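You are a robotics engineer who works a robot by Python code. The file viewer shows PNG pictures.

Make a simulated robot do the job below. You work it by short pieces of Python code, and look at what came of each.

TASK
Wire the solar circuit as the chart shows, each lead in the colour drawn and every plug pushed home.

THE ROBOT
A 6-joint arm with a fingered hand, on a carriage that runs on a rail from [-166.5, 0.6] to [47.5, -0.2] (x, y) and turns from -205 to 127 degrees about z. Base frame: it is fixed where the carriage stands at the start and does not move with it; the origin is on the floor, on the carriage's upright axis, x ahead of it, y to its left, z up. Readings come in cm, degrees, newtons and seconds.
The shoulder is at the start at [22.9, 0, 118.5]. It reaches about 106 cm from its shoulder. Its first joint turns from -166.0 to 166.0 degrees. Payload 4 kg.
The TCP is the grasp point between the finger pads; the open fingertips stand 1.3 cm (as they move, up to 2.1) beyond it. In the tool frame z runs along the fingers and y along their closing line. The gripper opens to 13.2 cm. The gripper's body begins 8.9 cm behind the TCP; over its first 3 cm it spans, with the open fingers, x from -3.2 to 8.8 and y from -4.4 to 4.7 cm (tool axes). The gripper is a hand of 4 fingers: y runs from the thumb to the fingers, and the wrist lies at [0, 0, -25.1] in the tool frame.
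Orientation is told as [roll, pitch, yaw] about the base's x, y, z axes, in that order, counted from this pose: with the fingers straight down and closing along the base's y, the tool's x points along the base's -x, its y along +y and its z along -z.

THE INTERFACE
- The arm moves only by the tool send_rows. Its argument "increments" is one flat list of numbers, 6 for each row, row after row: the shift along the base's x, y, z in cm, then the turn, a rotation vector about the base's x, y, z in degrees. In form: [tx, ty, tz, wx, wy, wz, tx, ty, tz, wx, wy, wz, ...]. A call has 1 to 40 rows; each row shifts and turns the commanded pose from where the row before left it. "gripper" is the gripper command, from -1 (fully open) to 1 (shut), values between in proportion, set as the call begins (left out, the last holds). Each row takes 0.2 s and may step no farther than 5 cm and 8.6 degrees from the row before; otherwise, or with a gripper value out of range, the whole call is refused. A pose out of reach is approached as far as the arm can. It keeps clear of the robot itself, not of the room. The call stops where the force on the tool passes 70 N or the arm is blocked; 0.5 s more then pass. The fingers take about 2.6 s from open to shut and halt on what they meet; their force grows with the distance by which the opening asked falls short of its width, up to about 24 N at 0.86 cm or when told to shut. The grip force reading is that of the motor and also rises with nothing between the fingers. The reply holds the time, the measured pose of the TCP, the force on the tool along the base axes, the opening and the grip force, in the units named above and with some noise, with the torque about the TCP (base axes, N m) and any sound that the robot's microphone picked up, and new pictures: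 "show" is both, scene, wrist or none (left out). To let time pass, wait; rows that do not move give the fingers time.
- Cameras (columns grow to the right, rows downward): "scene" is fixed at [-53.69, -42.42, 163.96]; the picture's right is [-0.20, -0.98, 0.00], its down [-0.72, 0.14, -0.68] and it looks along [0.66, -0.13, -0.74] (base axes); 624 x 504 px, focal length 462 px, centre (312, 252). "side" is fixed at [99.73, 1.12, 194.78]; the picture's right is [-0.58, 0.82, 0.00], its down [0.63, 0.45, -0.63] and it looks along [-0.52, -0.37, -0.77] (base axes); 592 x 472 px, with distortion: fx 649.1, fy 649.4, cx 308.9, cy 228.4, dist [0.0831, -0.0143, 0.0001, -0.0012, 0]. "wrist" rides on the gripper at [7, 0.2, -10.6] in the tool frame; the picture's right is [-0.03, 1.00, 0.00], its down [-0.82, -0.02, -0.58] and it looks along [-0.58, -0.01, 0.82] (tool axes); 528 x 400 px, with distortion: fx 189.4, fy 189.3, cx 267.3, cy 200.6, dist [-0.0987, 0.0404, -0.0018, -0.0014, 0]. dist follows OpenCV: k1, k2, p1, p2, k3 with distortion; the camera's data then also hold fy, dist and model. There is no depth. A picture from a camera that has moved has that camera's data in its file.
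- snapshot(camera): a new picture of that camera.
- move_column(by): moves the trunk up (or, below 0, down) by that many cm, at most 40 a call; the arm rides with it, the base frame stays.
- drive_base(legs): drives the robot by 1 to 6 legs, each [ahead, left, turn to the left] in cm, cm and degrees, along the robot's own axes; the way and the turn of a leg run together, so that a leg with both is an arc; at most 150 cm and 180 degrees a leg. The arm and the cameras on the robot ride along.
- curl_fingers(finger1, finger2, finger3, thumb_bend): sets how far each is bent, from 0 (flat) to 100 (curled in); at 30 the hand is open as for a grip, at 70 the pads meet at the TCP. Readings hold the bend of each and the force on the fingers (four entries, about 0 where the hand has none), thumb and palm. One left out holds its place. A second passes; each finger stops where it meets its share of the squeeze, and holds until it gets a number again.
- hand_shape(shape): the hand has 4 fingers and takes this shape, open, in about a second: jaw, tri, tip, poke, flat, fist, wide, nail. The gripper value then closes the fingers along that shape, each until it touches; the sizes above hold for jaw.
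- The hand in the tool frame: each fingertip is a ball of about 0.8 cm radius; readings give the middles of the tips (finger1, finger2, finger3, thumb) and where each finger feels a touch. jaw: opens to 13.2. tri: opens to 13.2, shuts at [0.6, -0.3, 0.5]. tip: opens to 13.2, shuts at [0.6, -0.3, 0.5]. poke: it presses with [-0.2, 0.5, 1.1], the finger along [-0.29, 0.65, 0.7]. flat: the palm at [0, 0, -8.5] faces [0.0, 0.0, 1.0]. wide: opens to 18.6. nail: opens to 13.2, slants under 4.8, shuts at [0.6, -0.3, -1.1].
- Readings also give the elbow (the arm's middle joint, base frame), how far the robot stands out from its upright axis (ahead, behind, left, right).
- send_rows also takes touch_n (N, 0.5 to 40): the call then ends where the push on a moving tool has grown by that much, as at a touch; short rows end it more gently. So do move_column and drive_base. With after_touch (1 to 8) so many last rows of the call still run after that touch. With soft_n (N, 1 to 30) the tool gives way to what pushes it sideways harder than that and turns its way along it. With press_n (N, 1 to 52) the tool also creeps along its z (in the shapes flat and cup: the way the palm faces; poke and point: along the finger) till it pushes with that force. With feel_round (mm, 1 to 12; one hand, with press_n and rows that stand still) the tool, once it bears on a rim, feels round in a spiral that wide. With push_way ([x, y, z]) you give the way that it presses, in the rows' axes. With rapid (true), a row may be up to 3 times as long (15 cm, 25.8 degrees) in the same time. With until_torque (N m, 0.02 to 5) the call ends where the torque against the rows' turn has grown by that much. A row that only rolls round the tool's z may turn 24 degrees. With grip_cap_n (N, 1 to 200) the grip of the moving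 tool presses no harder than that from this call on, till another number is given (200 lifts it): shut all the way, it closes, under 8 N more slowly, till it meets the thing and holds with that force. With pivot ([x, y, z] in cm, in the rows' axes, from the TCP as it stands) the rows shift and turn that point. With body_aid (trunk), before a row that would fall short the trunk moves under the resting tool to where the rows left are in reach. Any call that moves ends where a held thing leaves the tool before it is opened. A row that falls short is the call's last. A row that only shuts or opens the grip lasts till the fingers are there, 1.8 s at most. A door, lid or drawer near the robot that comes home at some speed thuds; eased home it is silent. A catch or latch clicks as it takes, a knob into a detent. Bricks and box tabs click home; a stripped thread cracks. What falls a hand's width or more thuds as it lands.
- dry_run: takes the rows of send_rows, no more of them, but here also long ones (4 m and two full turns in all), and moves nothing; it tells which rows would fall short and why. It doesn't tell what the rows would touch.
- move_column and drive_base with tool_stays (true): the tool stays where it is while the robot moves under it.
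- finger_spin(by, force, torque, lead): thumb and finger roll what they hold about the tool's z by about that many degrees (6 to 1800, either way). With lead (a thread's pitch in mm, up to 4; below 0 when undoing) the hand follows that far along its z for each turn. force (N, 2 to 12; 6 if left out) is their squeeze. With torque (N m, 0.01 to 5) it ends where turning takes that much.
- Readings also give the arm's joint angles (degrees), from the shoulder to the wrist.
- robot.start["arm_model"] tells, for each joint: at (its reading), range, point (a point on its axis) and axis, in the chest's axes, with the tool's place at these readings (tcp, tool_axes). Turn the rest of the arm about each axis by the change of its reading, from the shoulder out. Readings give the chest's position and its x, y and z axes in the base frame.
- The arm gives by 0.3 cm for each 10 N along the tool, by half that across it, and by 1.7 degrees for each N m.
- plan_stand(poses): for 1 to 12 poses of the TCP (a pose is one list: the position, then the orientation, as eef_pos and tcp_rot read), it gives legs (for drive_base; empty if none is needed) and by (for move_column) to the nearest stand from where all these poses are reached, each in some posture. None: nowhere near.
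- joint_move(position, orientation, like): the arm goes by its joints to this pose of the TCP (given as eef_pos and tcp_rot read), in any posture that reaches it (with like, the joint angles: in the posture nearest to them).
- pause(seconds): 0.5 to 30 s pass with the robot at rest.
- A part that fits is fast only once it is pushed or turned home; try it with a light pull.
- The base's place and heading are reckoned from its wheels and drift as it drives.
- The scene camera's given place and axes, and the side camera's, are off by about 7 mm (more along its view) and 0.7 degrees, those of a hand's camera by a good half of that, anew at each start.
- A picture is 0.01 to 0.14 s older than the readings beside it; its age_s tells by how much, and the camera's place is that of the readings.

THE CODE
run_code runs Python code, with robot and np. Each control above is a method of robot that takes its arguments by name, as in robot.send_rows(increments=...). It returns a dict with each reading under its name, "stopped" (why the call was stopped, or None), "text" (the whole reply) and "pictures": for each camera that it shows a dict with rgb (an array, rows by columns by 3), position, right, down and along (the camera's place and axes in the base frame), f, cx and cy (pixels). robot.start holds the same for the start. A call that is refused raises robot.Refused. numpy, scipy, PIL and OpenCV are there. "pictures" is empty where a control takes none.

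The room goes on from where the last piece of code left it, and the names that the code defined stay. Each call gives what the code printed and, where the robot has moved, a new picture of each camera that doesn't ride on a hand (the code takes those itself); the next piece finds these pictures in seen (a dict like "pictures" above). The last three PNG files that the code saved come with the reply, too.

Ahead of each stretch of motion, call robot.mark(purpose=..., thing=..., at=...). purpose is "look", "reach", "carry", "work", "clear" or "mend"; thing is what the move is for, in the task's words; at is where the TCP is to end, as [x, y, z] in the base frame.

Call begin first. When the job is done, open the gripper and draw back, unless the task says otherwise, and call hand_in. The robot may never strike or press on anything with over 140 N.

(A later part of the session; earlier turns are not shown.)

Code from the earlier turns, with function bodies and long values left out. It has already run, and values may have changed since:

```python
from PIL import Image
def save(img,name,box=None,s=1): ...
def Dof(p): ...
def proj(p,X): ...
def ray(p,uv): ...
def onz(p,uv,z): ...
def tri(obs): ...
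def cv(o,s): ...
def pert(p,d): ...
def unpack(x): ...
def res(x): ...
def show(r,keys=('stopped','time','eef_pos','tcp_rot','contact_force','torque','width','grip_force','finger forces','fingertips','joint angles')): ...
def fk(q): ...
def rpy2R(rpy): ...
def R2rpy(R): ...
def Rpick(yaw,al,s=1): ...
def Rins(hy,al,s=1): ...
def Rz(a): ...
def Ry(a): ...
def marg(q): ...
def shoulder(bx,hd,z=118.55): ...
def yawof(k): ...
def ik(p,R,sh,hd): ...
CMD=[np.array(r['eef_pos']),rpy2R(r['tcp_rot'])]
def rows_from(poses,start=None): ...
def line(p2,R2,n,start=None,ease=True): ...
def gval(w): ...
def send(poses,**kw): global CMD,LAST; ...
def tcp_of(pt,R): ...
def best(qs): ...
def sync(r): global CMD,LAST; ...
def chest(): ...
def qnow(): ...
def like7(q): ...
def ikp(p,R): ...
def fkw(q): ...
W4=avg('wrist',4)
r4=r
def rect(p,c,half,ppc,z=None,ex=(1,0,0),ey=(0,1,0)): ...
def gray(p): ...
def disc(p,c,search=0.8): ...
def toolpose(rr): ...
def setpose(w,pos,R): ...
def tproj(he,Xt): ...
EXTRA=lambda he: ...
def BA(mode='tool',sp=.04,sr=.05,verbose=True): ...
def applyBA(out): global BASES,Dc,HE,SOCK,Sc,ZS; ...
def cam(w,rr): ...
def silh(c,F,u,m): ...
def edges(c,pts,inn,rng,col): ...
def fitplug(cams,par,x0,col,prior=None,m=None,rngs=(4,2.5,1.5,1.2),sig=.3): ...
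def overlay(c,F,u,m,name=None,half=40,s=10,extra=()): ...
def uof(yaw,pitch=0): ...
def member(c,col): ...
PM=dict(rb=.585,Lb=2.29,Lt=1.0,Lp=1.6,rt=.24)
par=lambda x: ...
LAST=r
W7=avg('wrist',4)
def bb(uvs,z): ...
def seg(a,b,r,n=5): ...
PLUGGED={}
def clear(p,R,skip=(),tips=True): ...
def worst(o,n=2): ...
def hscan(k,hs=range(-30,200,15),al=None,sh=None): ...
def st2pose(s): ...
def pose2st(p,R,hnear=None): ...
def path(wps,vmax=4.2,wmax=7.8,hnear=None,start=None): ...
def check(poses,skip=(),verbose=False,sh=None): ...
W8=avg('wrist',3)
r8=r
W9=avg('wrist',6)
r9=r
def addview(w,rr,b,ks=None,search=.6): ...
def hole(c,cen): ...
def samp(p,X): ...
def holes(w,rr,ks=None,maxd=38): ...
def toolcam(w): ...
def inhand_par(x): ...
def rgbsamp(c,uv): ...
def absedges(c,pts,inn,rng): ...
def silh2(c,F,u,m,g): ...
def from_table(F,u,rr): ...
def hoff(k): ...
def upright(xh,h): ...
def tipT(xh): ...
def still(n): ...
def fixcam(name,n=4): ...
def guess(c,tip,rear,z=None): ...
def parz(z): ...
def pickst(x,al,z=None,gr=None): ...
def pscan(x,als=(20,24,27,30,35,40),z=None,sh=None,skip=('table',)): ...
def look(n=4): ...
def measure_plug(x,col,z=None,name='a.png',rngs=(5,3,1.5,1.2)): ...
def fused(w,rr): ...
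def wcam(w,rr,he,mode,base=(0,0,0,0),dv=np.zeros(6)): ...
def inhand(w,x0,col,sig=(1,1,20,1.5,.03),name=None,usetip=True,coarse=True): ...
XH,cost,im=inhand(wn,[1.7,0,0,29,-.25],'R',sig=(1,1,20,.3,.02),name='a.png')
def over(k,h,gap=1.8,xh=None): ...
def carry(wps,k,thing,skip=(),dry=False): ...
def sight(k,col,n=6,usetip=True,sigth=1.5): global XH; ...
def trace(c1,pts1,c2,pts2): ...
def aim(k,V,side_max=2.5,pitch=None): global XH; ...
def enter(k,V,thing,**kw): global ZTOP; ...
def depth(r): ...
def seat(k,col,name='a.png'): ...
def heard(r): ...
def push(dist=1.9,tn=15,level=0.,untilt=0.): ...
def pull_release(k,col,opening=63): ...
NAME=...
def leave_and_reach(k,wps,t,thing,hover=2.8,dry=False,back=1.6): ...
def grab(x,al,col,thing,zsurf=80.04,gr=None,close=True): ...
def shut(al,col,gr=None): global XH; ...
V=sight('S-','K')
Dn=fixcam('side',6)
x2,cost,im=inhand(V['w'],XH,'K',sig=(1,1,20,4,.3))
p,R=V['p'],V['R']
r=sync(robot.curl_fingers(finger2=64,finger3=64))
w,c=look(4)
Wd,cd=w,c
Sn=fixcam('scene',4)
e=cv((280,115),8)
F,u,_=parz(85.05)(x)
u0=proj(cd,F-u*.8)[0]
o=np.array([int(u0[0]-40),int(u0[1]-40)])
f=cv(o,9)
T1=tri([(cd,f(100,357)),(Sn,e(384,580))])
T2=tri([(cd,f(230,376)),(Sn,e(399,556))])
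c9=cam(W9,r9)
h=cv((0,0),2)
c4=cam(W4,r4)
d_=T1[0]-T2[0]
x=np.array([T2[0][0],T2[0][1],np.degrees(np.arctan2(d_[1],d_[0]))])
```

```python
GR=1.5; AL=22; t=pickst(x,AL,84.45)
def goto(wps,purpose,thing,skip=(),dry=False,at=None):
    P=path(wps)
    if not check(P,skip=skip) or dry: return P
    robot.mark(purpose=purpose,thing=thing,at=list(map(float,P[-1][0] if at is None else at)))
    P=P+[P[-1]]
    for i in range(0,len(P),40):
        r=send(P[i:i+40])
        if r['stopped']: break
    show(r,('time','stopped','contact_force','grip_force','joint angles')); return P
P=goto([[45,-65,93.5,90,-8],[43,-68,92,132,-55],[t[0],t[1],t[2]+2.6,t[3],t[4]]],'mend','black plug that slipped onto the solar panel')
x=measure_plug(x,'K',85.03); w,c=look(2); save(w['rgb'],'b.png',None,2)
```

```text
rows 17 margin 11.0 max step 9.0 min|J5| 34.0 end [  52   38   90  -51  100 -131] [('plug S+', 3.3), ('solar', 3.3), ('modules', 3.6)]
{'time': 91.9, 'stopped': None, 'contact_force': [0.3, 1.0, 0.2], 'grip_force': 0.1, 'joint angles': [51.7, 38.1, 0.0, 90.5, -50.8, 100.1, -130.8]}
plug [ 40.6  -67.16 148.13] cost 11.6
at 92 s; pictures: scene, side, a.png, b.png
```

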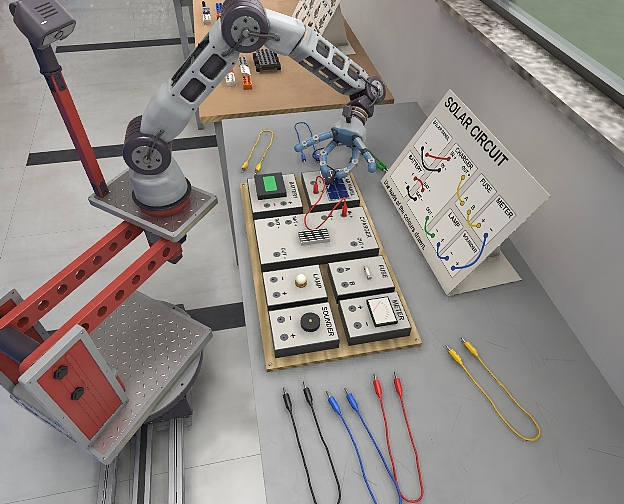

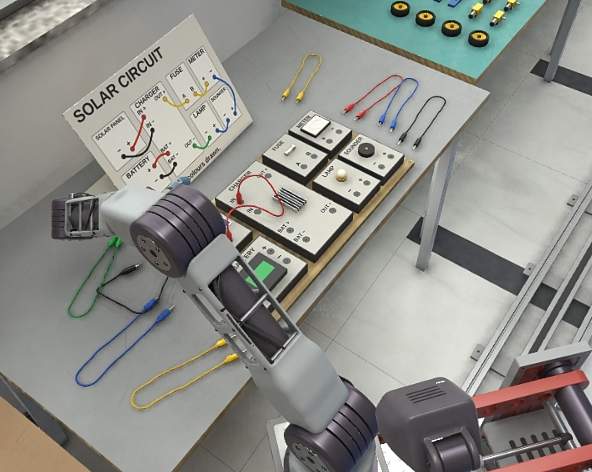

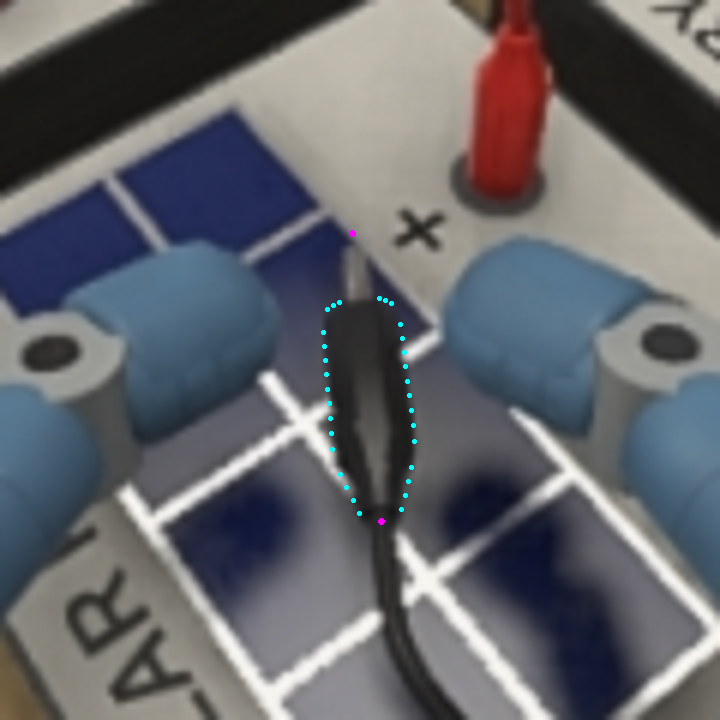

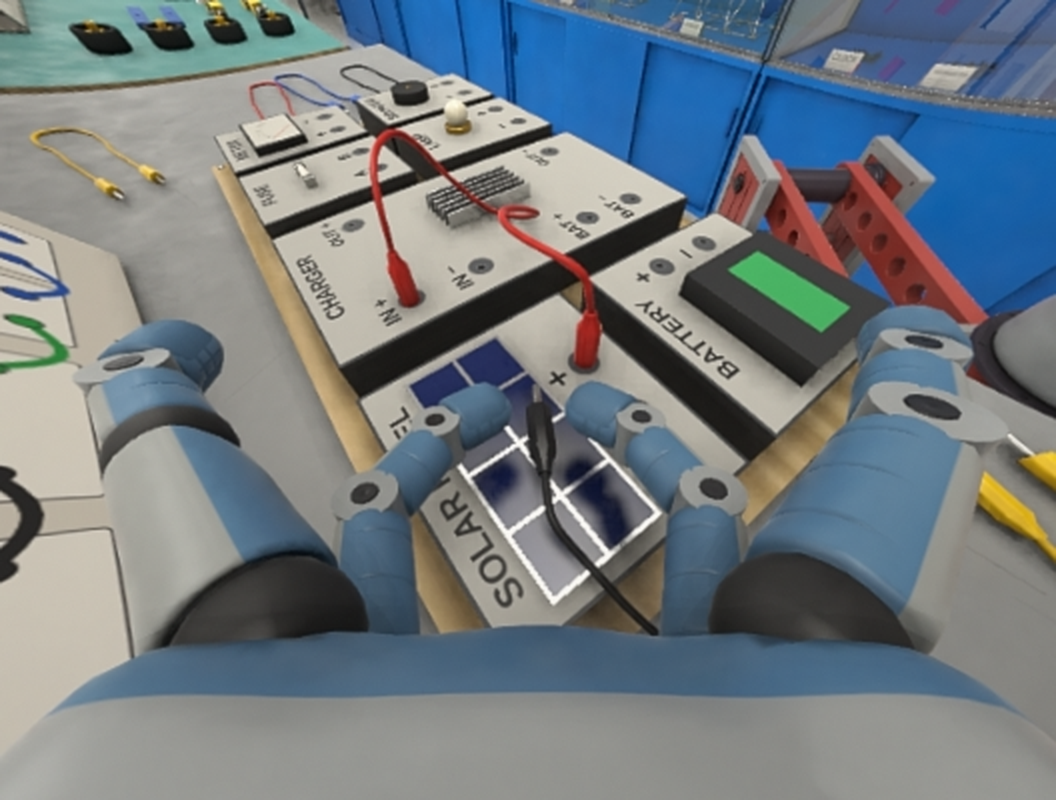

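```python
w,c=look(4); F,u,_=parz(85.03)(x); u0=proj(c,F-u*.8)[0]; g_=cv(np.array([int(u0[0]-60),int(u0[1]-60)]),6)
print(tri([(cd,f(100,357)),(c,g_(354,245))]))
Sn2=fixcam('scene',4)
print(tri([(Sn,e(441,478)),(c,g_(381,520))]))
pf=lambda y:(y[:3],uof(y[3],y[4]),PM)
y,s=fitplug([c,cd],pf,[x[0]-.1,x[1],85.05,147,-3],'K',rngs=(2,1.5,1.)); print(y,s.cost)
a=overlay(c,*pf(y),None,half=35,s=8); b=overlay(cd,*pf(y),None,half=35,s=8); Image.fromarray(np.hstack([np.array(a),np.array(b)])).save('a.png')
```

```text
(array([ 39.32, -66.37,  84.89]), [0.032110076139865655, 0.03211007613986415])
(array([ 43.57, -69.26,  85.87]), [0.18347920949078544, 0.1834792094907853])
[ 40.66 -67.19  84.86 147.69 -10.54] 22.905555926598197
at 92 s; pictures: a.png
```

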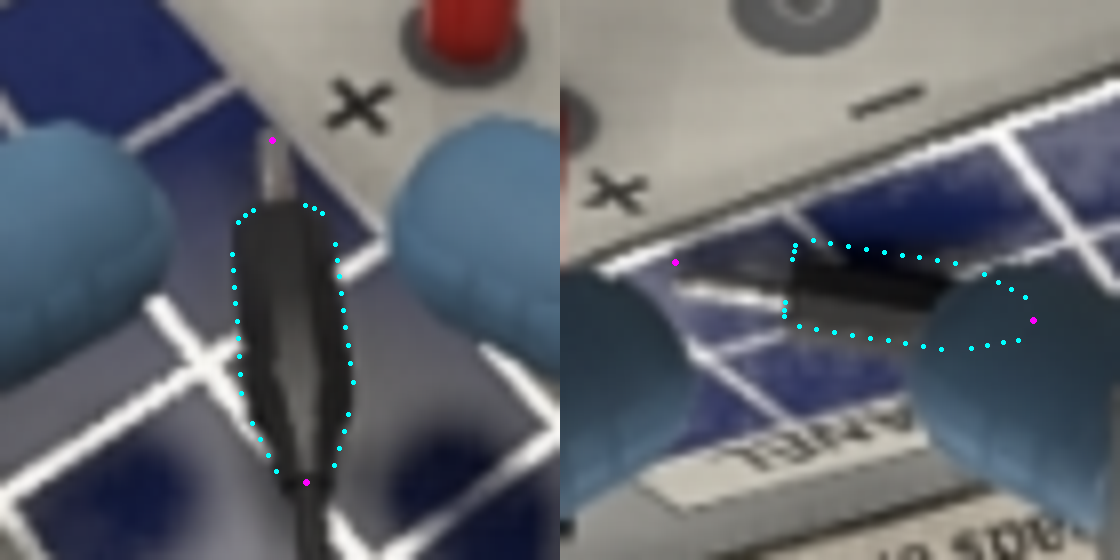

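```python
xx=np.array([40.64,-67.18,147.7]); t=pickst(xx,31,84.45,1.47); p,R=st2pose(t); pf_,Rf=w['fz']; p=CMD[0]+p-pf_; R=R@Rf.T@CMD[1]
P=line(p+[0,0,1.0],R,3,ease=False)+[(p+[0,0,h],R) for h in (.7,.45,.25,.1,-.05)]
r=send(P+[P[-1]],touch_n=2.); w=robot.snapshot(camera='wrist')['pictures']['wrist']; print(pose2st(*fused(w,r)),r['stopped'],r['finger forces'],r.get('touch'))
save(w['rgb'],'a.png',(210,150,330,270),6)
```

```text
[ 41.79 -68.04  85.42 147.8  -59.19] stopped in row 9: the force on the tool changed by as much as was asked; the commanded pose now lies on the row's line, as far along as the tool got [0.0, 0.3, 0.2, 0.0, 0.1, 0.1] [None, [-2.32, 1.67, 1.35], None, None]
at 94 s; pictures: scene, side, a.png
```

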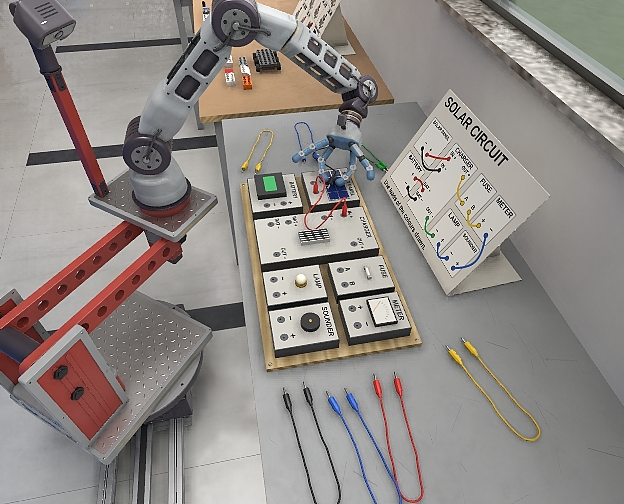

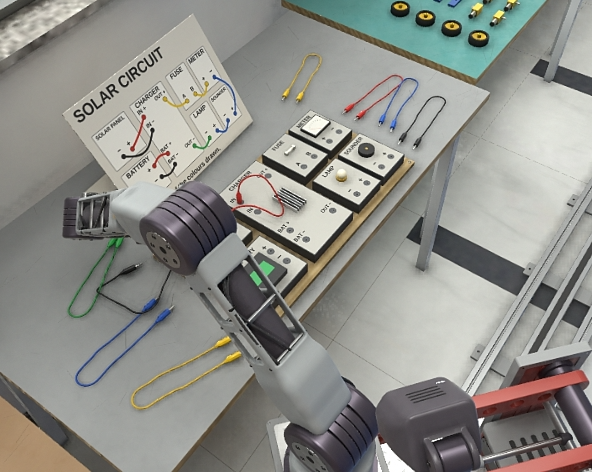

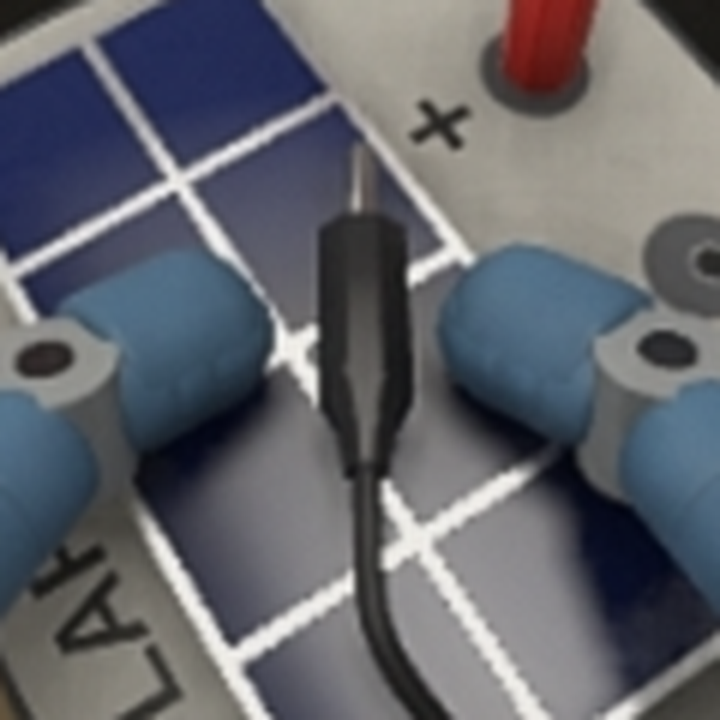

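```python
r=sync(robot.curl_fingers(finger2=76,finger3=76)); print(r['time'],r['finger forces'],r['fingertips'][1:3],r.get('touch'))
w,c=look(2); XH,cost,im=inhand(w,[1.45,0,0,20,-.13],'K',sig=(1,1,20,2.5,.05),name='a.png'); print(XH,cost)
Wg=w
```

```text
95.4 [0.0, 6.5, 6.5, 0.1, 0.0, 0.1] [[-1.79, 1.41, 0.35], [-1.78, -0.92, 0.22]] [None, [-1.81, 0.75, 0.29], [-1.83, -0.3, 0.14], None]
[ 1.35  0.21 -4.66 21.6  -0.14] 9.80303965056159
at 95 s; pictures: scene, side, a.png
```

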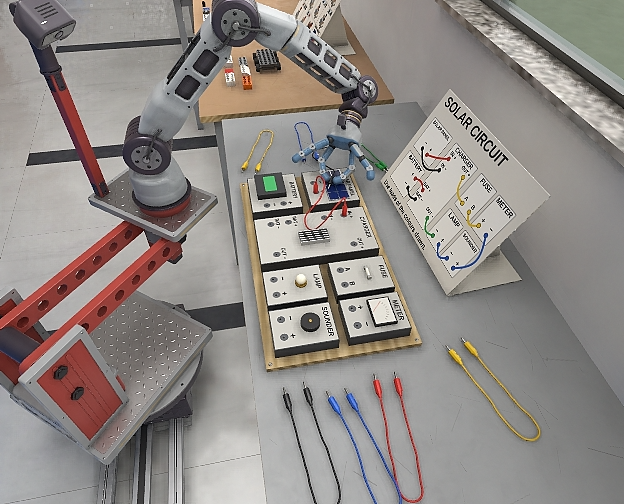

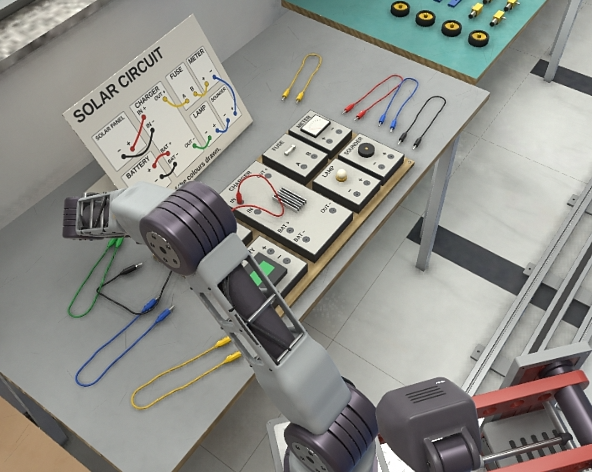

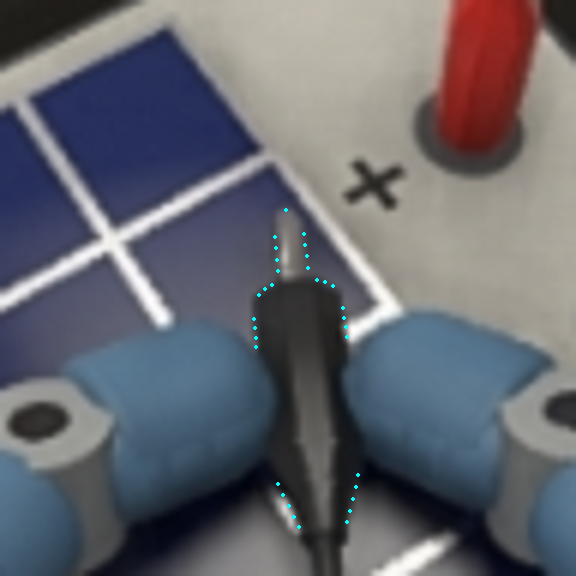

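```python
s0=pose2st(*CMD)
P=carry([[s0[0]+.5,s0[1],88.5,s0[3]-3,s0[4]+4],[44.5,-66,92.5,100,-10],over('S-',64,3.2),over('S-',61,1.5)],'S-','black lead, plug for SOLAR PANEL -')
print(LAST['time'],LAST['fingertips'][1:3],LAST.get('touch'),LAST['finger forces'])
V=sight('S-','K',n=2,sigth=2.5)
Sn=fixcam('scene',2); p,R=V['p'],V['R']; F,u,_=inhand_par(V['xh']); overlay(Sn,p+R@F,R@u,PM,'c.png',half=16,s=24);
```

```text
rows 17 margin 19.0 max step 12.0 min|J5| 32.0 end [ 73  -1 128  -4  32 -81] [('plug S+', 2.6), ('battery', 3.1), ('solar', 3.4)]
{'stopped': None, 'contact_force': [0.4, 0.5, -0.1], 'grip_force': 6.3, 'joint angles': [72.7, -1.5, 0.0, 128.2, -4.4, 31.9, -80.2]}
99.2 [[-1.79, 1.41, 0.35], [-1.78, -0.92, 0.22]] [None, [-1.91, 0.82, 0.26], [-1.8, -0.34, 0.32], None] [0.0, 6.3, 6.4, 0.0, 0.1, 0.1]
in hand [ 1.35  0.21 -4.66 21.6  -0.14] -> [ 1.41  0.21 -5.69 22.61 -0.14] 8.9 disc (array([0.05, 0.14, 0.  ]), 0.008, 0.828)
hole [0.08 0.12 0.  ] 0.68 before [[0.04, 0.12, 0.9, 28.92], [0.05, 0.14, 0.94, 24.69], [0.05, 0.12, 0.83, 15.08]]
at 99 s; pictures: scene, side, a.png, b.png, c.png
```

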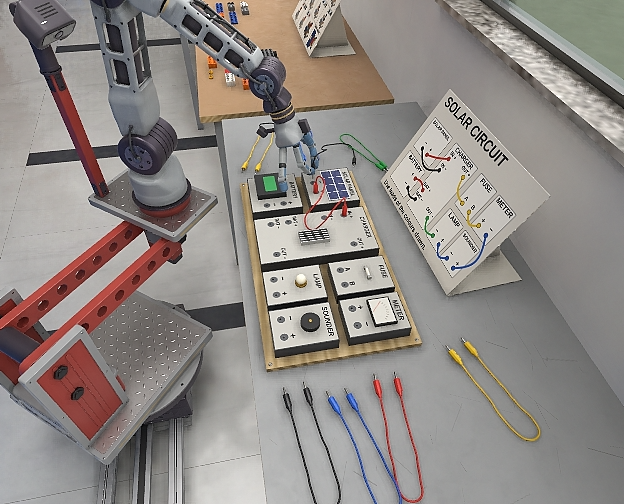

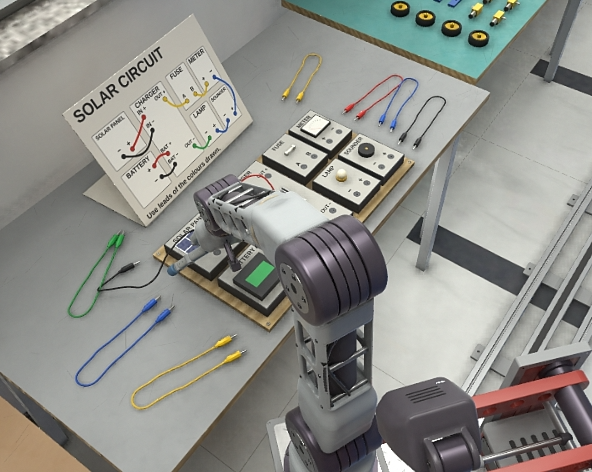

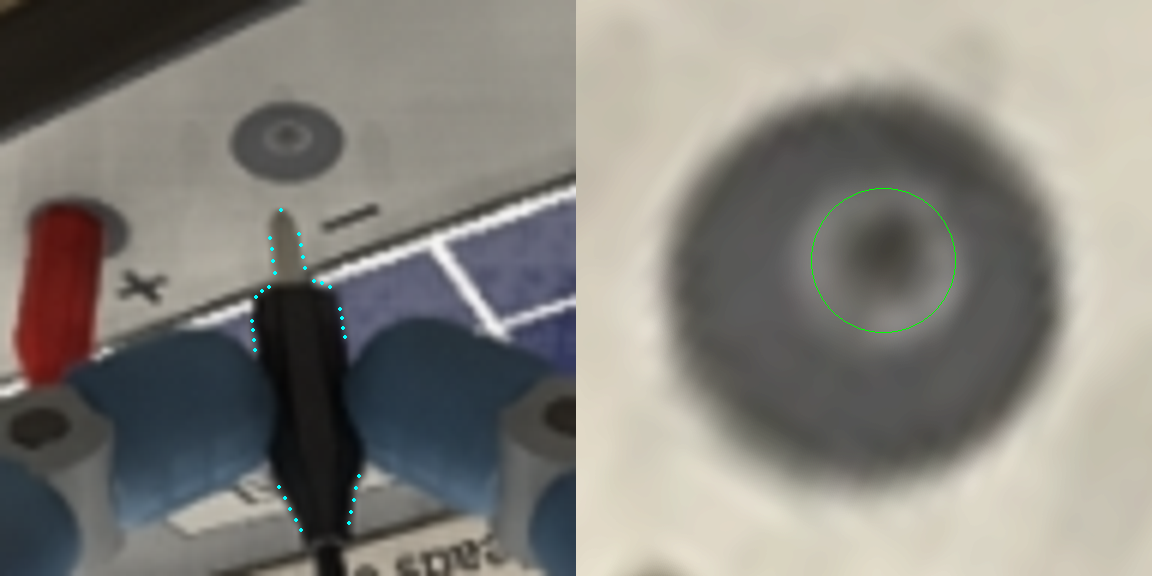

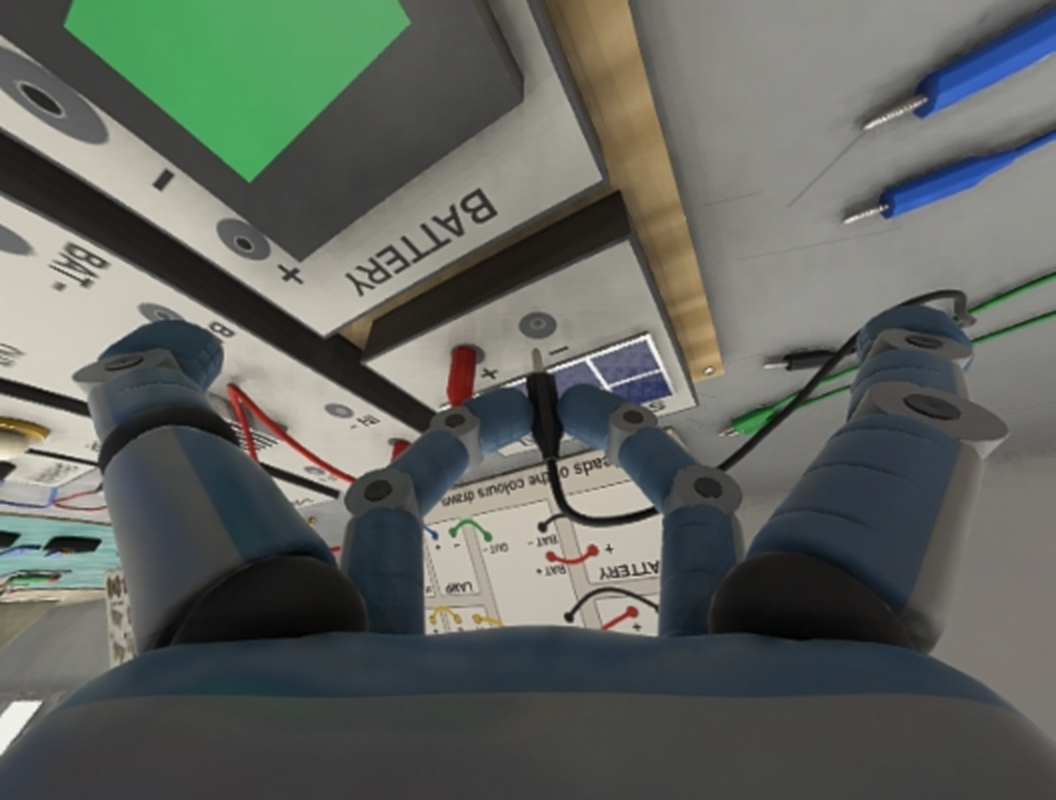

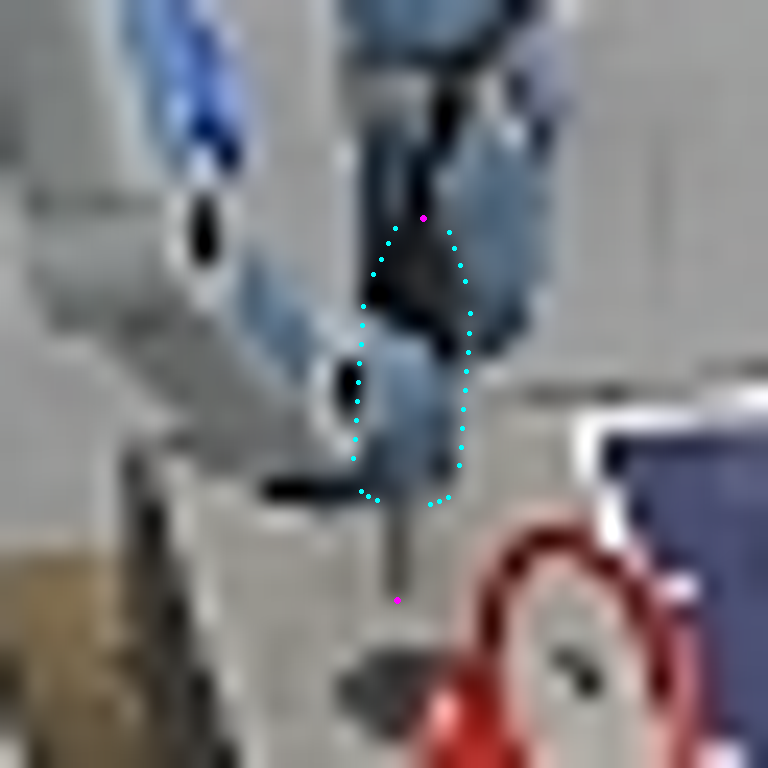

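```python
dep=enter('S-',V,'black lead, plug into SOLAR PANEL -',side_max=3.5)
if dep>.5:
    r=push(2.55-dep,16,level=.3)
seat('S-','K');
```

```text
shift [-0.03  0.13 -1.44] turn [-2.51 -2.57 -0.03]
depth 0.64 stopped True F [0.9, -0.5, -1.1] fingers [0.0, 6.1, 6.1, 0.0, 0.0, 0.1] []
depth 1.99 stopped False F [-2.6, 2.5, 12.4] fingers [0.1, 7.3, 10.9, 0.0, 0.0, 0.0] ['heard: snap']
None
in hand [ 1.12  0.24 -3.96 24.35 -0.13] body front [ 0.09  0.09 -0.13]
at 104 s; pictures: scene, side, a.png
```

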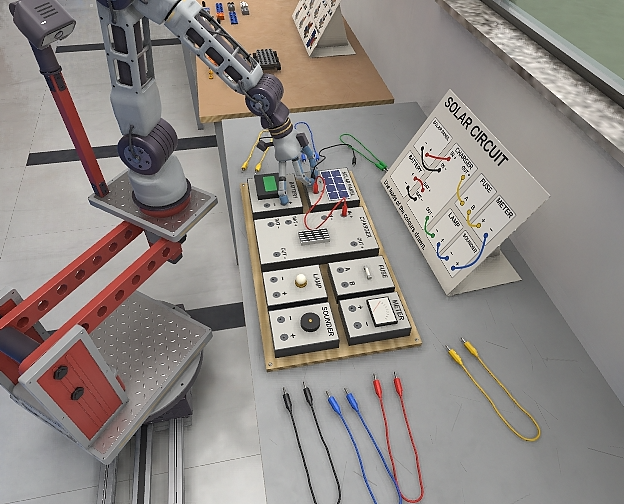

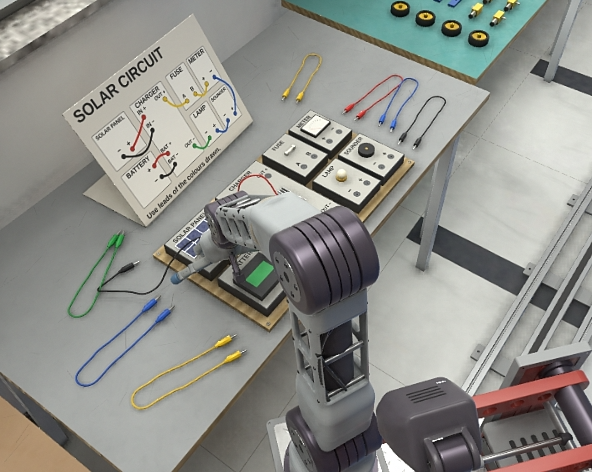

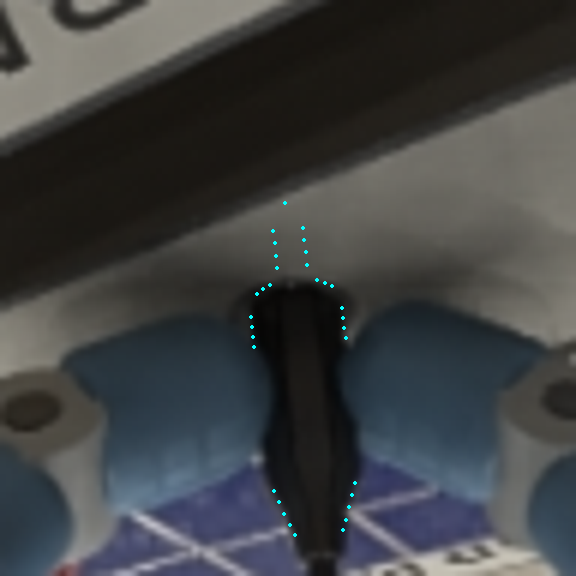

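```python
def pull_release(k,col,opening=64):
    f=LAST['contact_force']; p0,Rc=CMD; up=max(f[2],0)*.05+.33
    robot.mark(purpose='work',thing=f'plug in {NAME[k]}, light pull',at=list(map(float,np.array(LAST['eef_pos'])+[0,0,.2])))
    d=np.array([np.clip(f[0]*.02,-.1,.1),np.clip(f[1]*.02,-.1,.1),up]); r=send([(p0+d*.5,Rc),(p0+d,Rc)]+[(p0+d,Rc)]*3); print('pull',r['mean force'],heard(r))
    if -1.8<r['mean force'][2]:
        r=send([(CMD[0]+[0,0,(r['mean force'][2]+3.2)*.05],Rc)]*4); print('pull',r['mean force'],heard(r))
    x2,F=seat(k,col)
    if r['mean force'][2]<-1.5 and F[2]<.28:
        robot.mark(purpose='clear',thing=f'plug in {NAME[k]}',at=list(map(float,np.array(LAST['eef_pos'])+[0,0,6])))
        r=sync(robot.curl_fingers(finger2=opening,finger3=opening)); PLUGGED[k]=col; print('released',r['finger forces']); return True
    print('NOT RELEASED'); return False
pull_release('S-','K')
Dn=fixcam('side',6); save(Dn['rgb'],'b.png',(50,215,200,335),7)
GR=1.4; hscan('IN-',range(0,121,10),al=22); GR=1.5
```

```text
pull [-1.85, 1.11, -2.55] []
in hand [ 1.38  0.2  -3.82 23.98 -0.13] body front [ 0.1   0.13 -0.08]
released [0.0, 0.0, 0.0, 0.0, 0.0, 0.0]
IN- 0 [ 77  16 111 -28  46  -9] [('plug IN+', -0.2), ('solar', 2.1)]
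IN- 10 [ 79  14 114 -27  41 -20] [('plug IN+', 0.4), ('solar', 0.8)]
IN- 20 [ 80  12 116 -24  36 -33] [('solar', 0.5), ('plug IN+', 1.0)]
IN- 30 [ 82  11 118 -19  33 -48] [('solar', 0.5), ('plug IN+', 1.5)]
IN- 40 [ 85  10 119 -12  30 -66] [('solar', 0.5), ('plug S+', 0.9)]
IN- 50 [ 88  10 120  -2  28 -86] [('plug S+', -0.2), ('solar', 0.5)]
IN- 60 [  90   10  119    8   29 -106] [('plug S+', -1.3), ('sink', 0.1)]
IN- 70 [  93   11  119   16   31 -125] [('plug S+', -0.6), ('sink', -0.4)]
IN- 80 [  95   12  117   22   35 -141] [('sink', 0.2), ('plug S+', 0.8)]
IN- 90 [  97   13  115   26   39 -155] [('sink', 1.0), ('plug S+', 2.5)]
IN- 100 [  98   15  112   27   44 -167] [('sink', 1.0), ('battery', 1.4)]
IN- 110 [  99   17  109   28   49 -177] [('battery', 0.7), ('sink', 1.3)]
IN- 120 [100  19 106  27  54 174] [('sink', 1.7), ('battery', 1.8)]
at 106 s; pictures: scene, side, a.png, b.png
```

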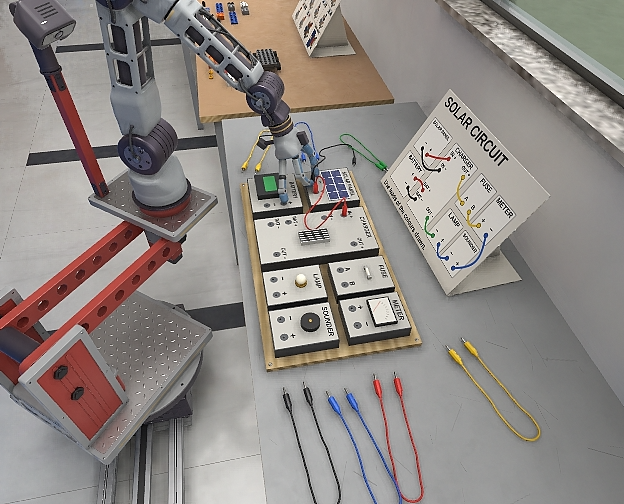

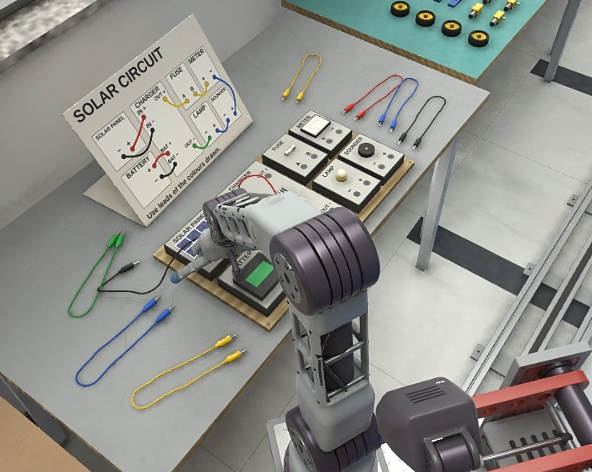

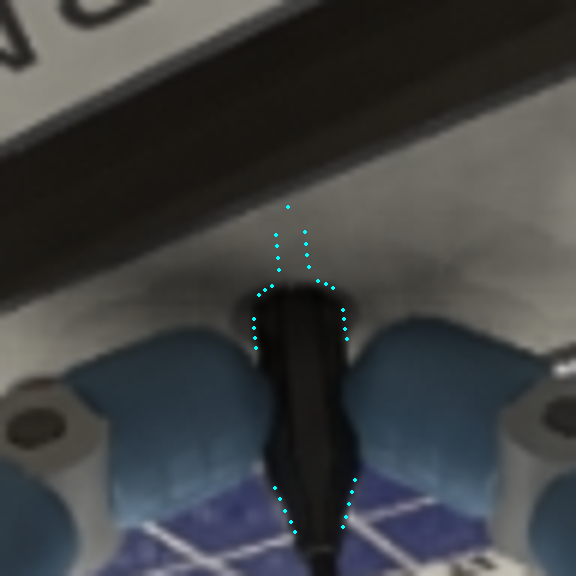

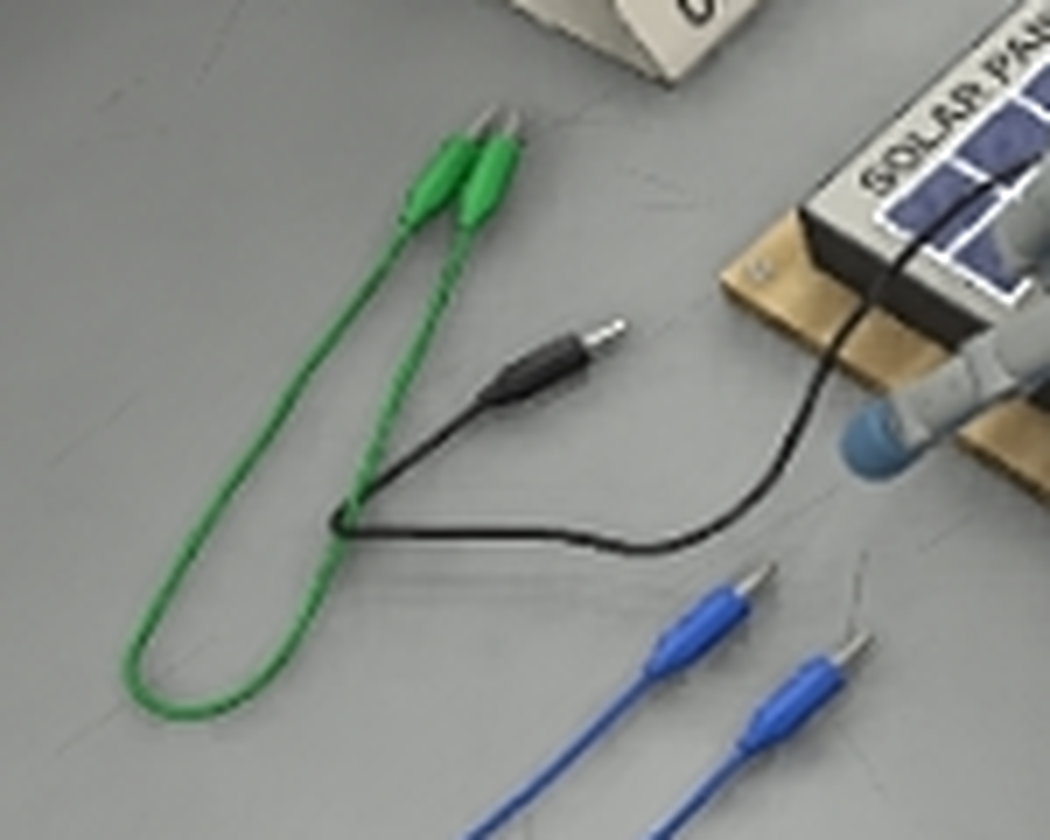

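```python
e=cv((50,215),7); x=guess(Dn,e(627,324),e(482,404)); x,s=fitplug([Dn],par,x,'K',rngs=(1.5,1,1)); print(x)
AL=20; t=pickst(x,AL); pscan(x,(20,))
P=leave_and_reach('S-',[[46.5,-61,95,68,14],[53,-69,95,120,-35],[t[0],t[1],88,t[3]-6,t[4]+5]],t,'second plug of the black lead')
x=measure_plug(x,'K'); w,c=look(2); save(w['rgb'],'b.png',None,2)
```

```text
[ 54.23 -77.99 163.1 ]
20 [[37, 50, 80, -55, 98, -132], [37, 50, 80, 125, -98, 48]] [('board', 4.9), ('modules', 7.1), ('chart', 7.4)]
rows 21 margin 6.0 max step 12.0 min|J5| 28.0 end [  37   48   80  -55  100 -134] [('battery', 1.7), ('modules', 2.4), ('plug S+', 3.0)]
{'stopped': None, 'contact_force': [0.4, 0.1, -0.1], 'joint angles': [36.3, 48.3, 0.0, 79.3, -55.0, 99.9, -133.8]}
plug [ 54.36 -77.89 161.84] cost 9.6
at 111 s; pictures: scene, side, a.png, b.png
```

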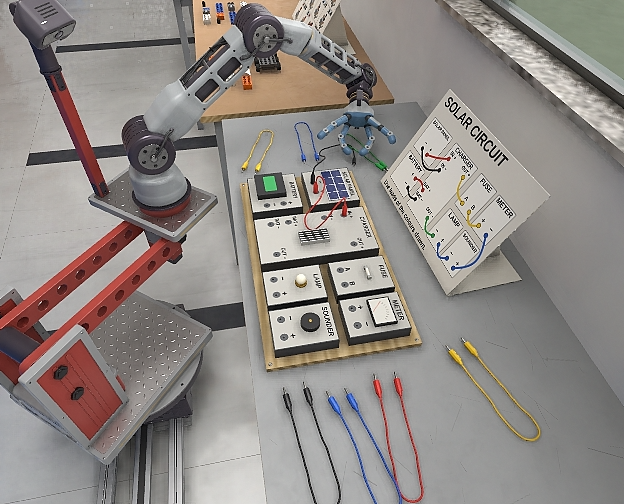

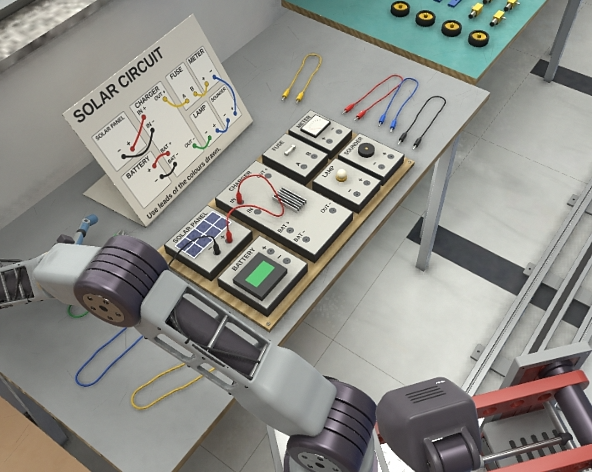

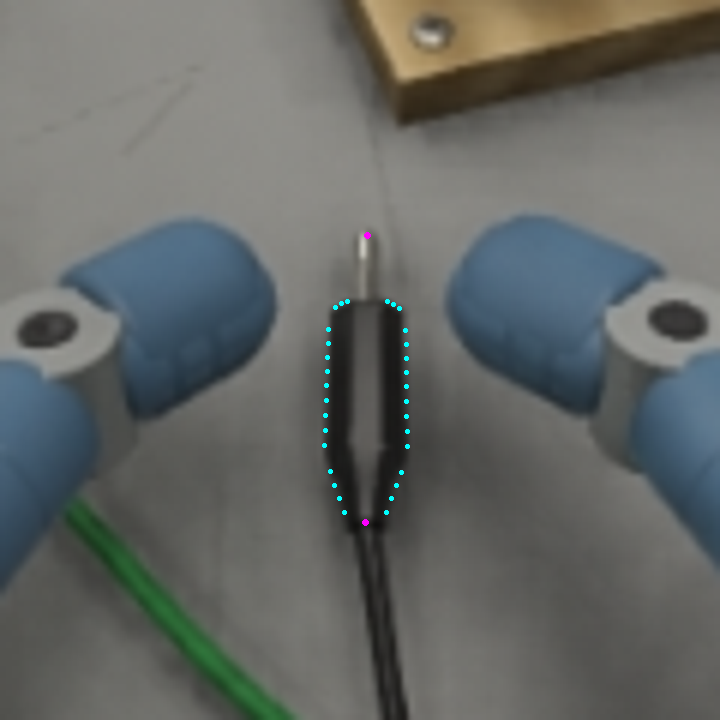

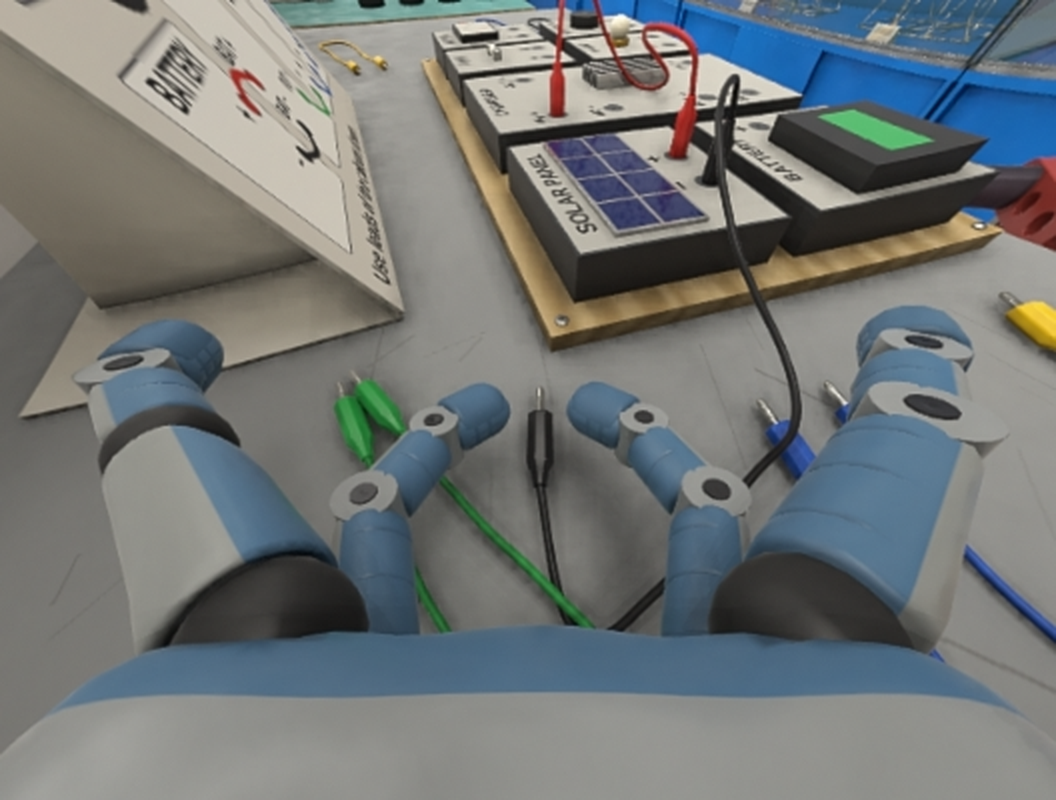

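```python
def gapof(w,col):
    c=toolcam(w); I=w['rgb'].astype(float); out=[]
    for v in range(196,214):
        row=I[v,250:290]; fb=(row[:,2]-row[:,0]>14)&(row[:,2]-row[:,0]<75)&(row[:,1]-row[:,0]>7); out.append(int((~fb[8:32]).sum()))
    return min(out)
def shut(al,col,gr=None):
    global XH
    r=robot.curl_fingers(finger2=76,finger3=76); sync(r); print(r['finger forces'],r['fingertips'][1:3],r.get('touch'))
    w,c=look(2); XH,cost,im=inhand(w,[(gr or GR)-.1,0,0,al,-.23],col,sig=(1,1,20,.3,.02),name='a.png'); print('in hand',XH,round(cost,1),'gap',gapof(w,col)); return r['grip_force']>4
print([gapof(w_,'R') for w_ in (W7,W8,W9,Wg)])
if grab(x,AL,'K','second plug of the black lead'):
    Image.open('a.png').save('b.png')
    r=send([(CMD[0]-[0,0,h],CMD[1]) for h in(.15,.3,.4,.4,.4)]); print(r['contact_force'],r['finger forces'],r['fingertips'][1:3],r.get('touch'),pose2st(*toolpose(r)))
    w,c=look(2); print(gapof(w,'K'),inhand(w,XH,'K',name='a.png')[:2])
```

```text
[14, 13, 13, 10]
touch True pinch z 80.82 [-0.2, -0.5, 2.0] [0.0, 1.2, 0.2, 0.0, 0.0, 0.0] [None, [-2.39, 1.72, 1.29], None, None]
eased [0.0, 0.1, 1.1, 0.0, 0.0, 0.0]
NOT CLOSED
at 114 s; pictures: scene, side
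```

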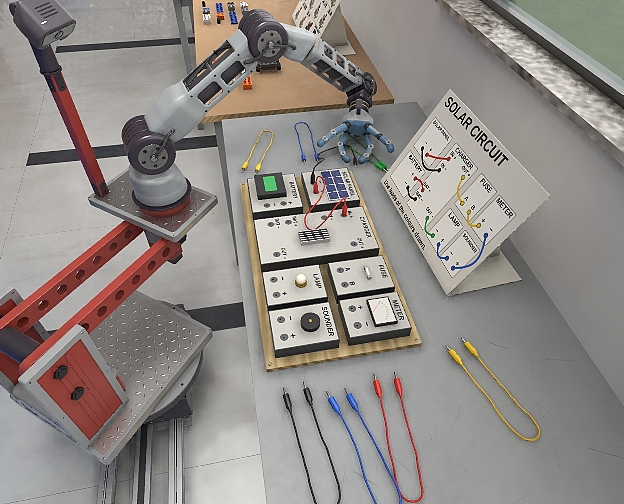

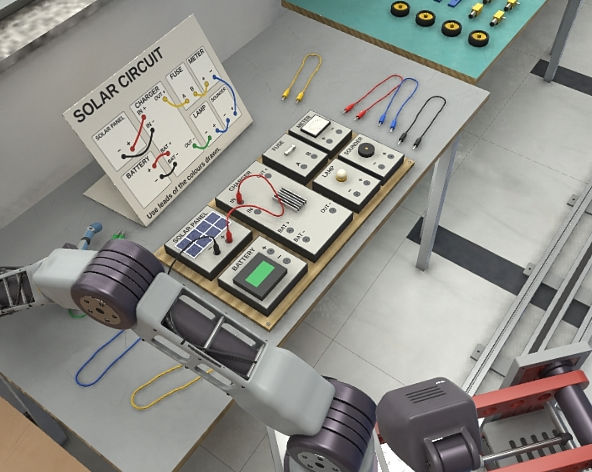

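```python
r=send([(CMD[0]+[0,0,.04],CMD[1])]*2); print(r['finger forces'],r['contact_force'])
if max(r['finger forces'])<.8 and shut(AL,'K'):
    Image.open('a.png').save('b.png')
    r=send([(CMD[0]-[0,0,h],CMD[1]) for h in(.15,.3,.4,.4,.4)]); print(r['contact_force'],r['finger forces'],r['fingertips'][1:3],r.get('touch'),pose2st(*toolpose(r)))
    w,c=look(2); print(inhand(w,XH,'K',name='a.png')[:2])
```

```text
[0.1, 0.1, 0.1, 0.0, 0.1, 0.0] [-0.8, -0.5, -0.5]
[0.0, 7.2, 7.2, 0.0, 0.1, 0.0] [[-1.8, 1.01, 0.26], [-1.78, -1.17, 0.36]] [None, [-2.01, 0.52, 0.24], [-1.91, -0.65, 0.44], None]
in hand [ 1.52 -0.34  2.83 20.   -0.23] 7.2 gap 9
[-1.2, -0.2, 7.4] [0.0, 8.5, 9.6, 0.0, 0.1, 0.0] [[-1.8, 1.01, 0.26], [-1.78, -1.17, 0.36]] [None, [-1.9, 0.47, 0.18], [-1.94, -0.74, 0.44], None] [ 55.69 -78.24  80.74 161.98 -69.9 ]
(array([ 1.6 , -0.42,  5.98, 19.55, -0.23]), np.float64(10.892002163809385))
at 117 s; pictures: scene, side, b.png, a.png
```

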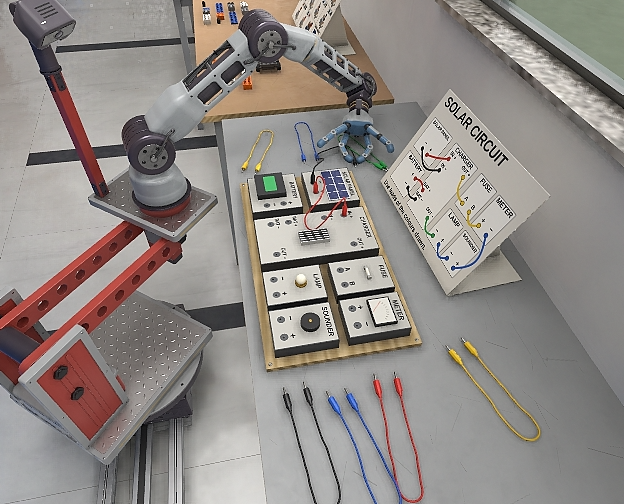

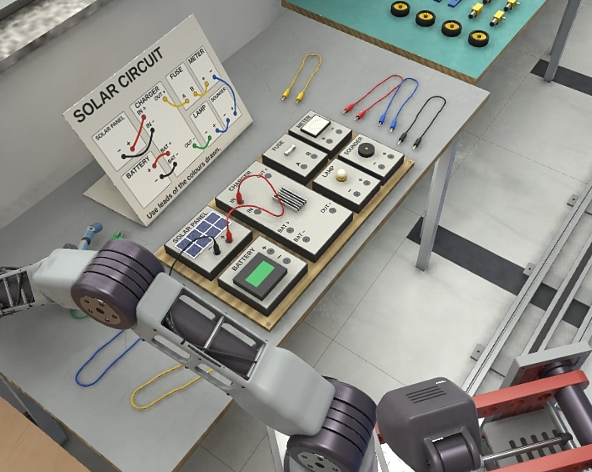

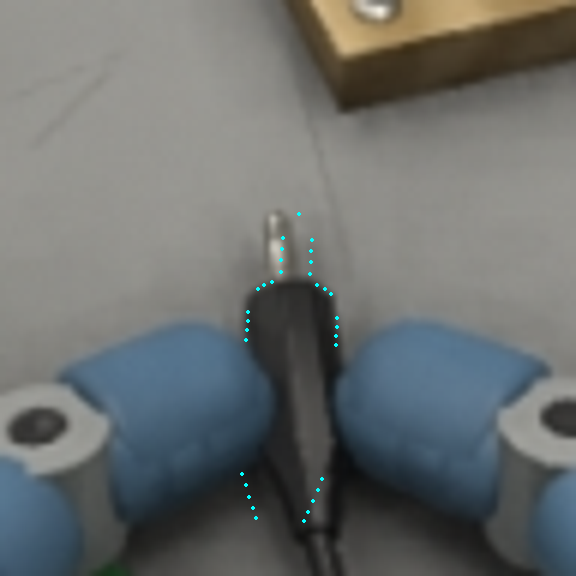

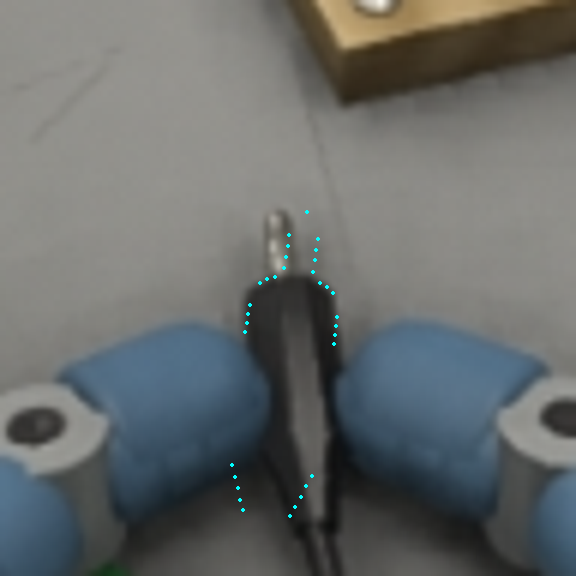

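```python
_m=member
def member(c,col):
    if col!='K': return _m(c,col)
    if 'lK2' not in c:
        I=c['rgb'].astype(np.float32); med=np.median(I.mean(2)); c['lK2']=-np.minimum(I[...,2]*.7+I[...,1]*.3,.8*med)/med*1.6
    return c['lK2']
XH,cost,im=inhand(w,[1.52,.1,-7,20,-.2],'K',sig=(1,1,20,.5,.02),name='a.png',coarse=False); print(XH,cost)
s0=pose2st(*CMD)
WP=[[s0[0]-.5,s0[1],85,s0[3],s0[4]+3],[50,-76,95,150,-35],[37,-70,99,105,0],over('IN-',93,4.5),over('IN-',92,1.5)]
P=carry(WP,'IN-','',dry=True)
robot.mark(purpose='carry',thing='black lead, plug for CHARGER IN -',at=list(map(float,P[-1][0])))
r=send(P[:10]); print(r['time'],r['contact_force'],r['finger forces'],r.get('touch'),pose2st(*CMD))
w,c=look(1); save(w['rgb'],'b.png',None,2); print(inhand(w,XH,'K')[:2])
save(fixcam('scene',2)['rgb'],'c.png',(280,100,410,220),8)
```

```text
[ 1.41 -0.02 -4.37 20.19 -0.2 ] 5.332291043035776
rows 19 margin 16.0 max step 9.0 min|J5| 45.0 end [  97   11  112   21   45 -152] [('table', 2.4), ('sink', 3.2), ('plug S+', 3.2)]
119.5 [0.0, -0.4, -0.5] [0.0, 6.7, 7.1, 0.0, 0.0, 0.0] [None, [-2.11, 0.55, 0.26], [-1.86, -0.72, 0.4], None] [ 44.44 -73.71  97.76 129.51 -17.97]
(array([ 1.53, -0.18, -4.42, 21.53, -0.2 ]), np.float64(11.396382244037683))
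at 121 s; pictures: scene, side, a.png, b.png, c.png
```

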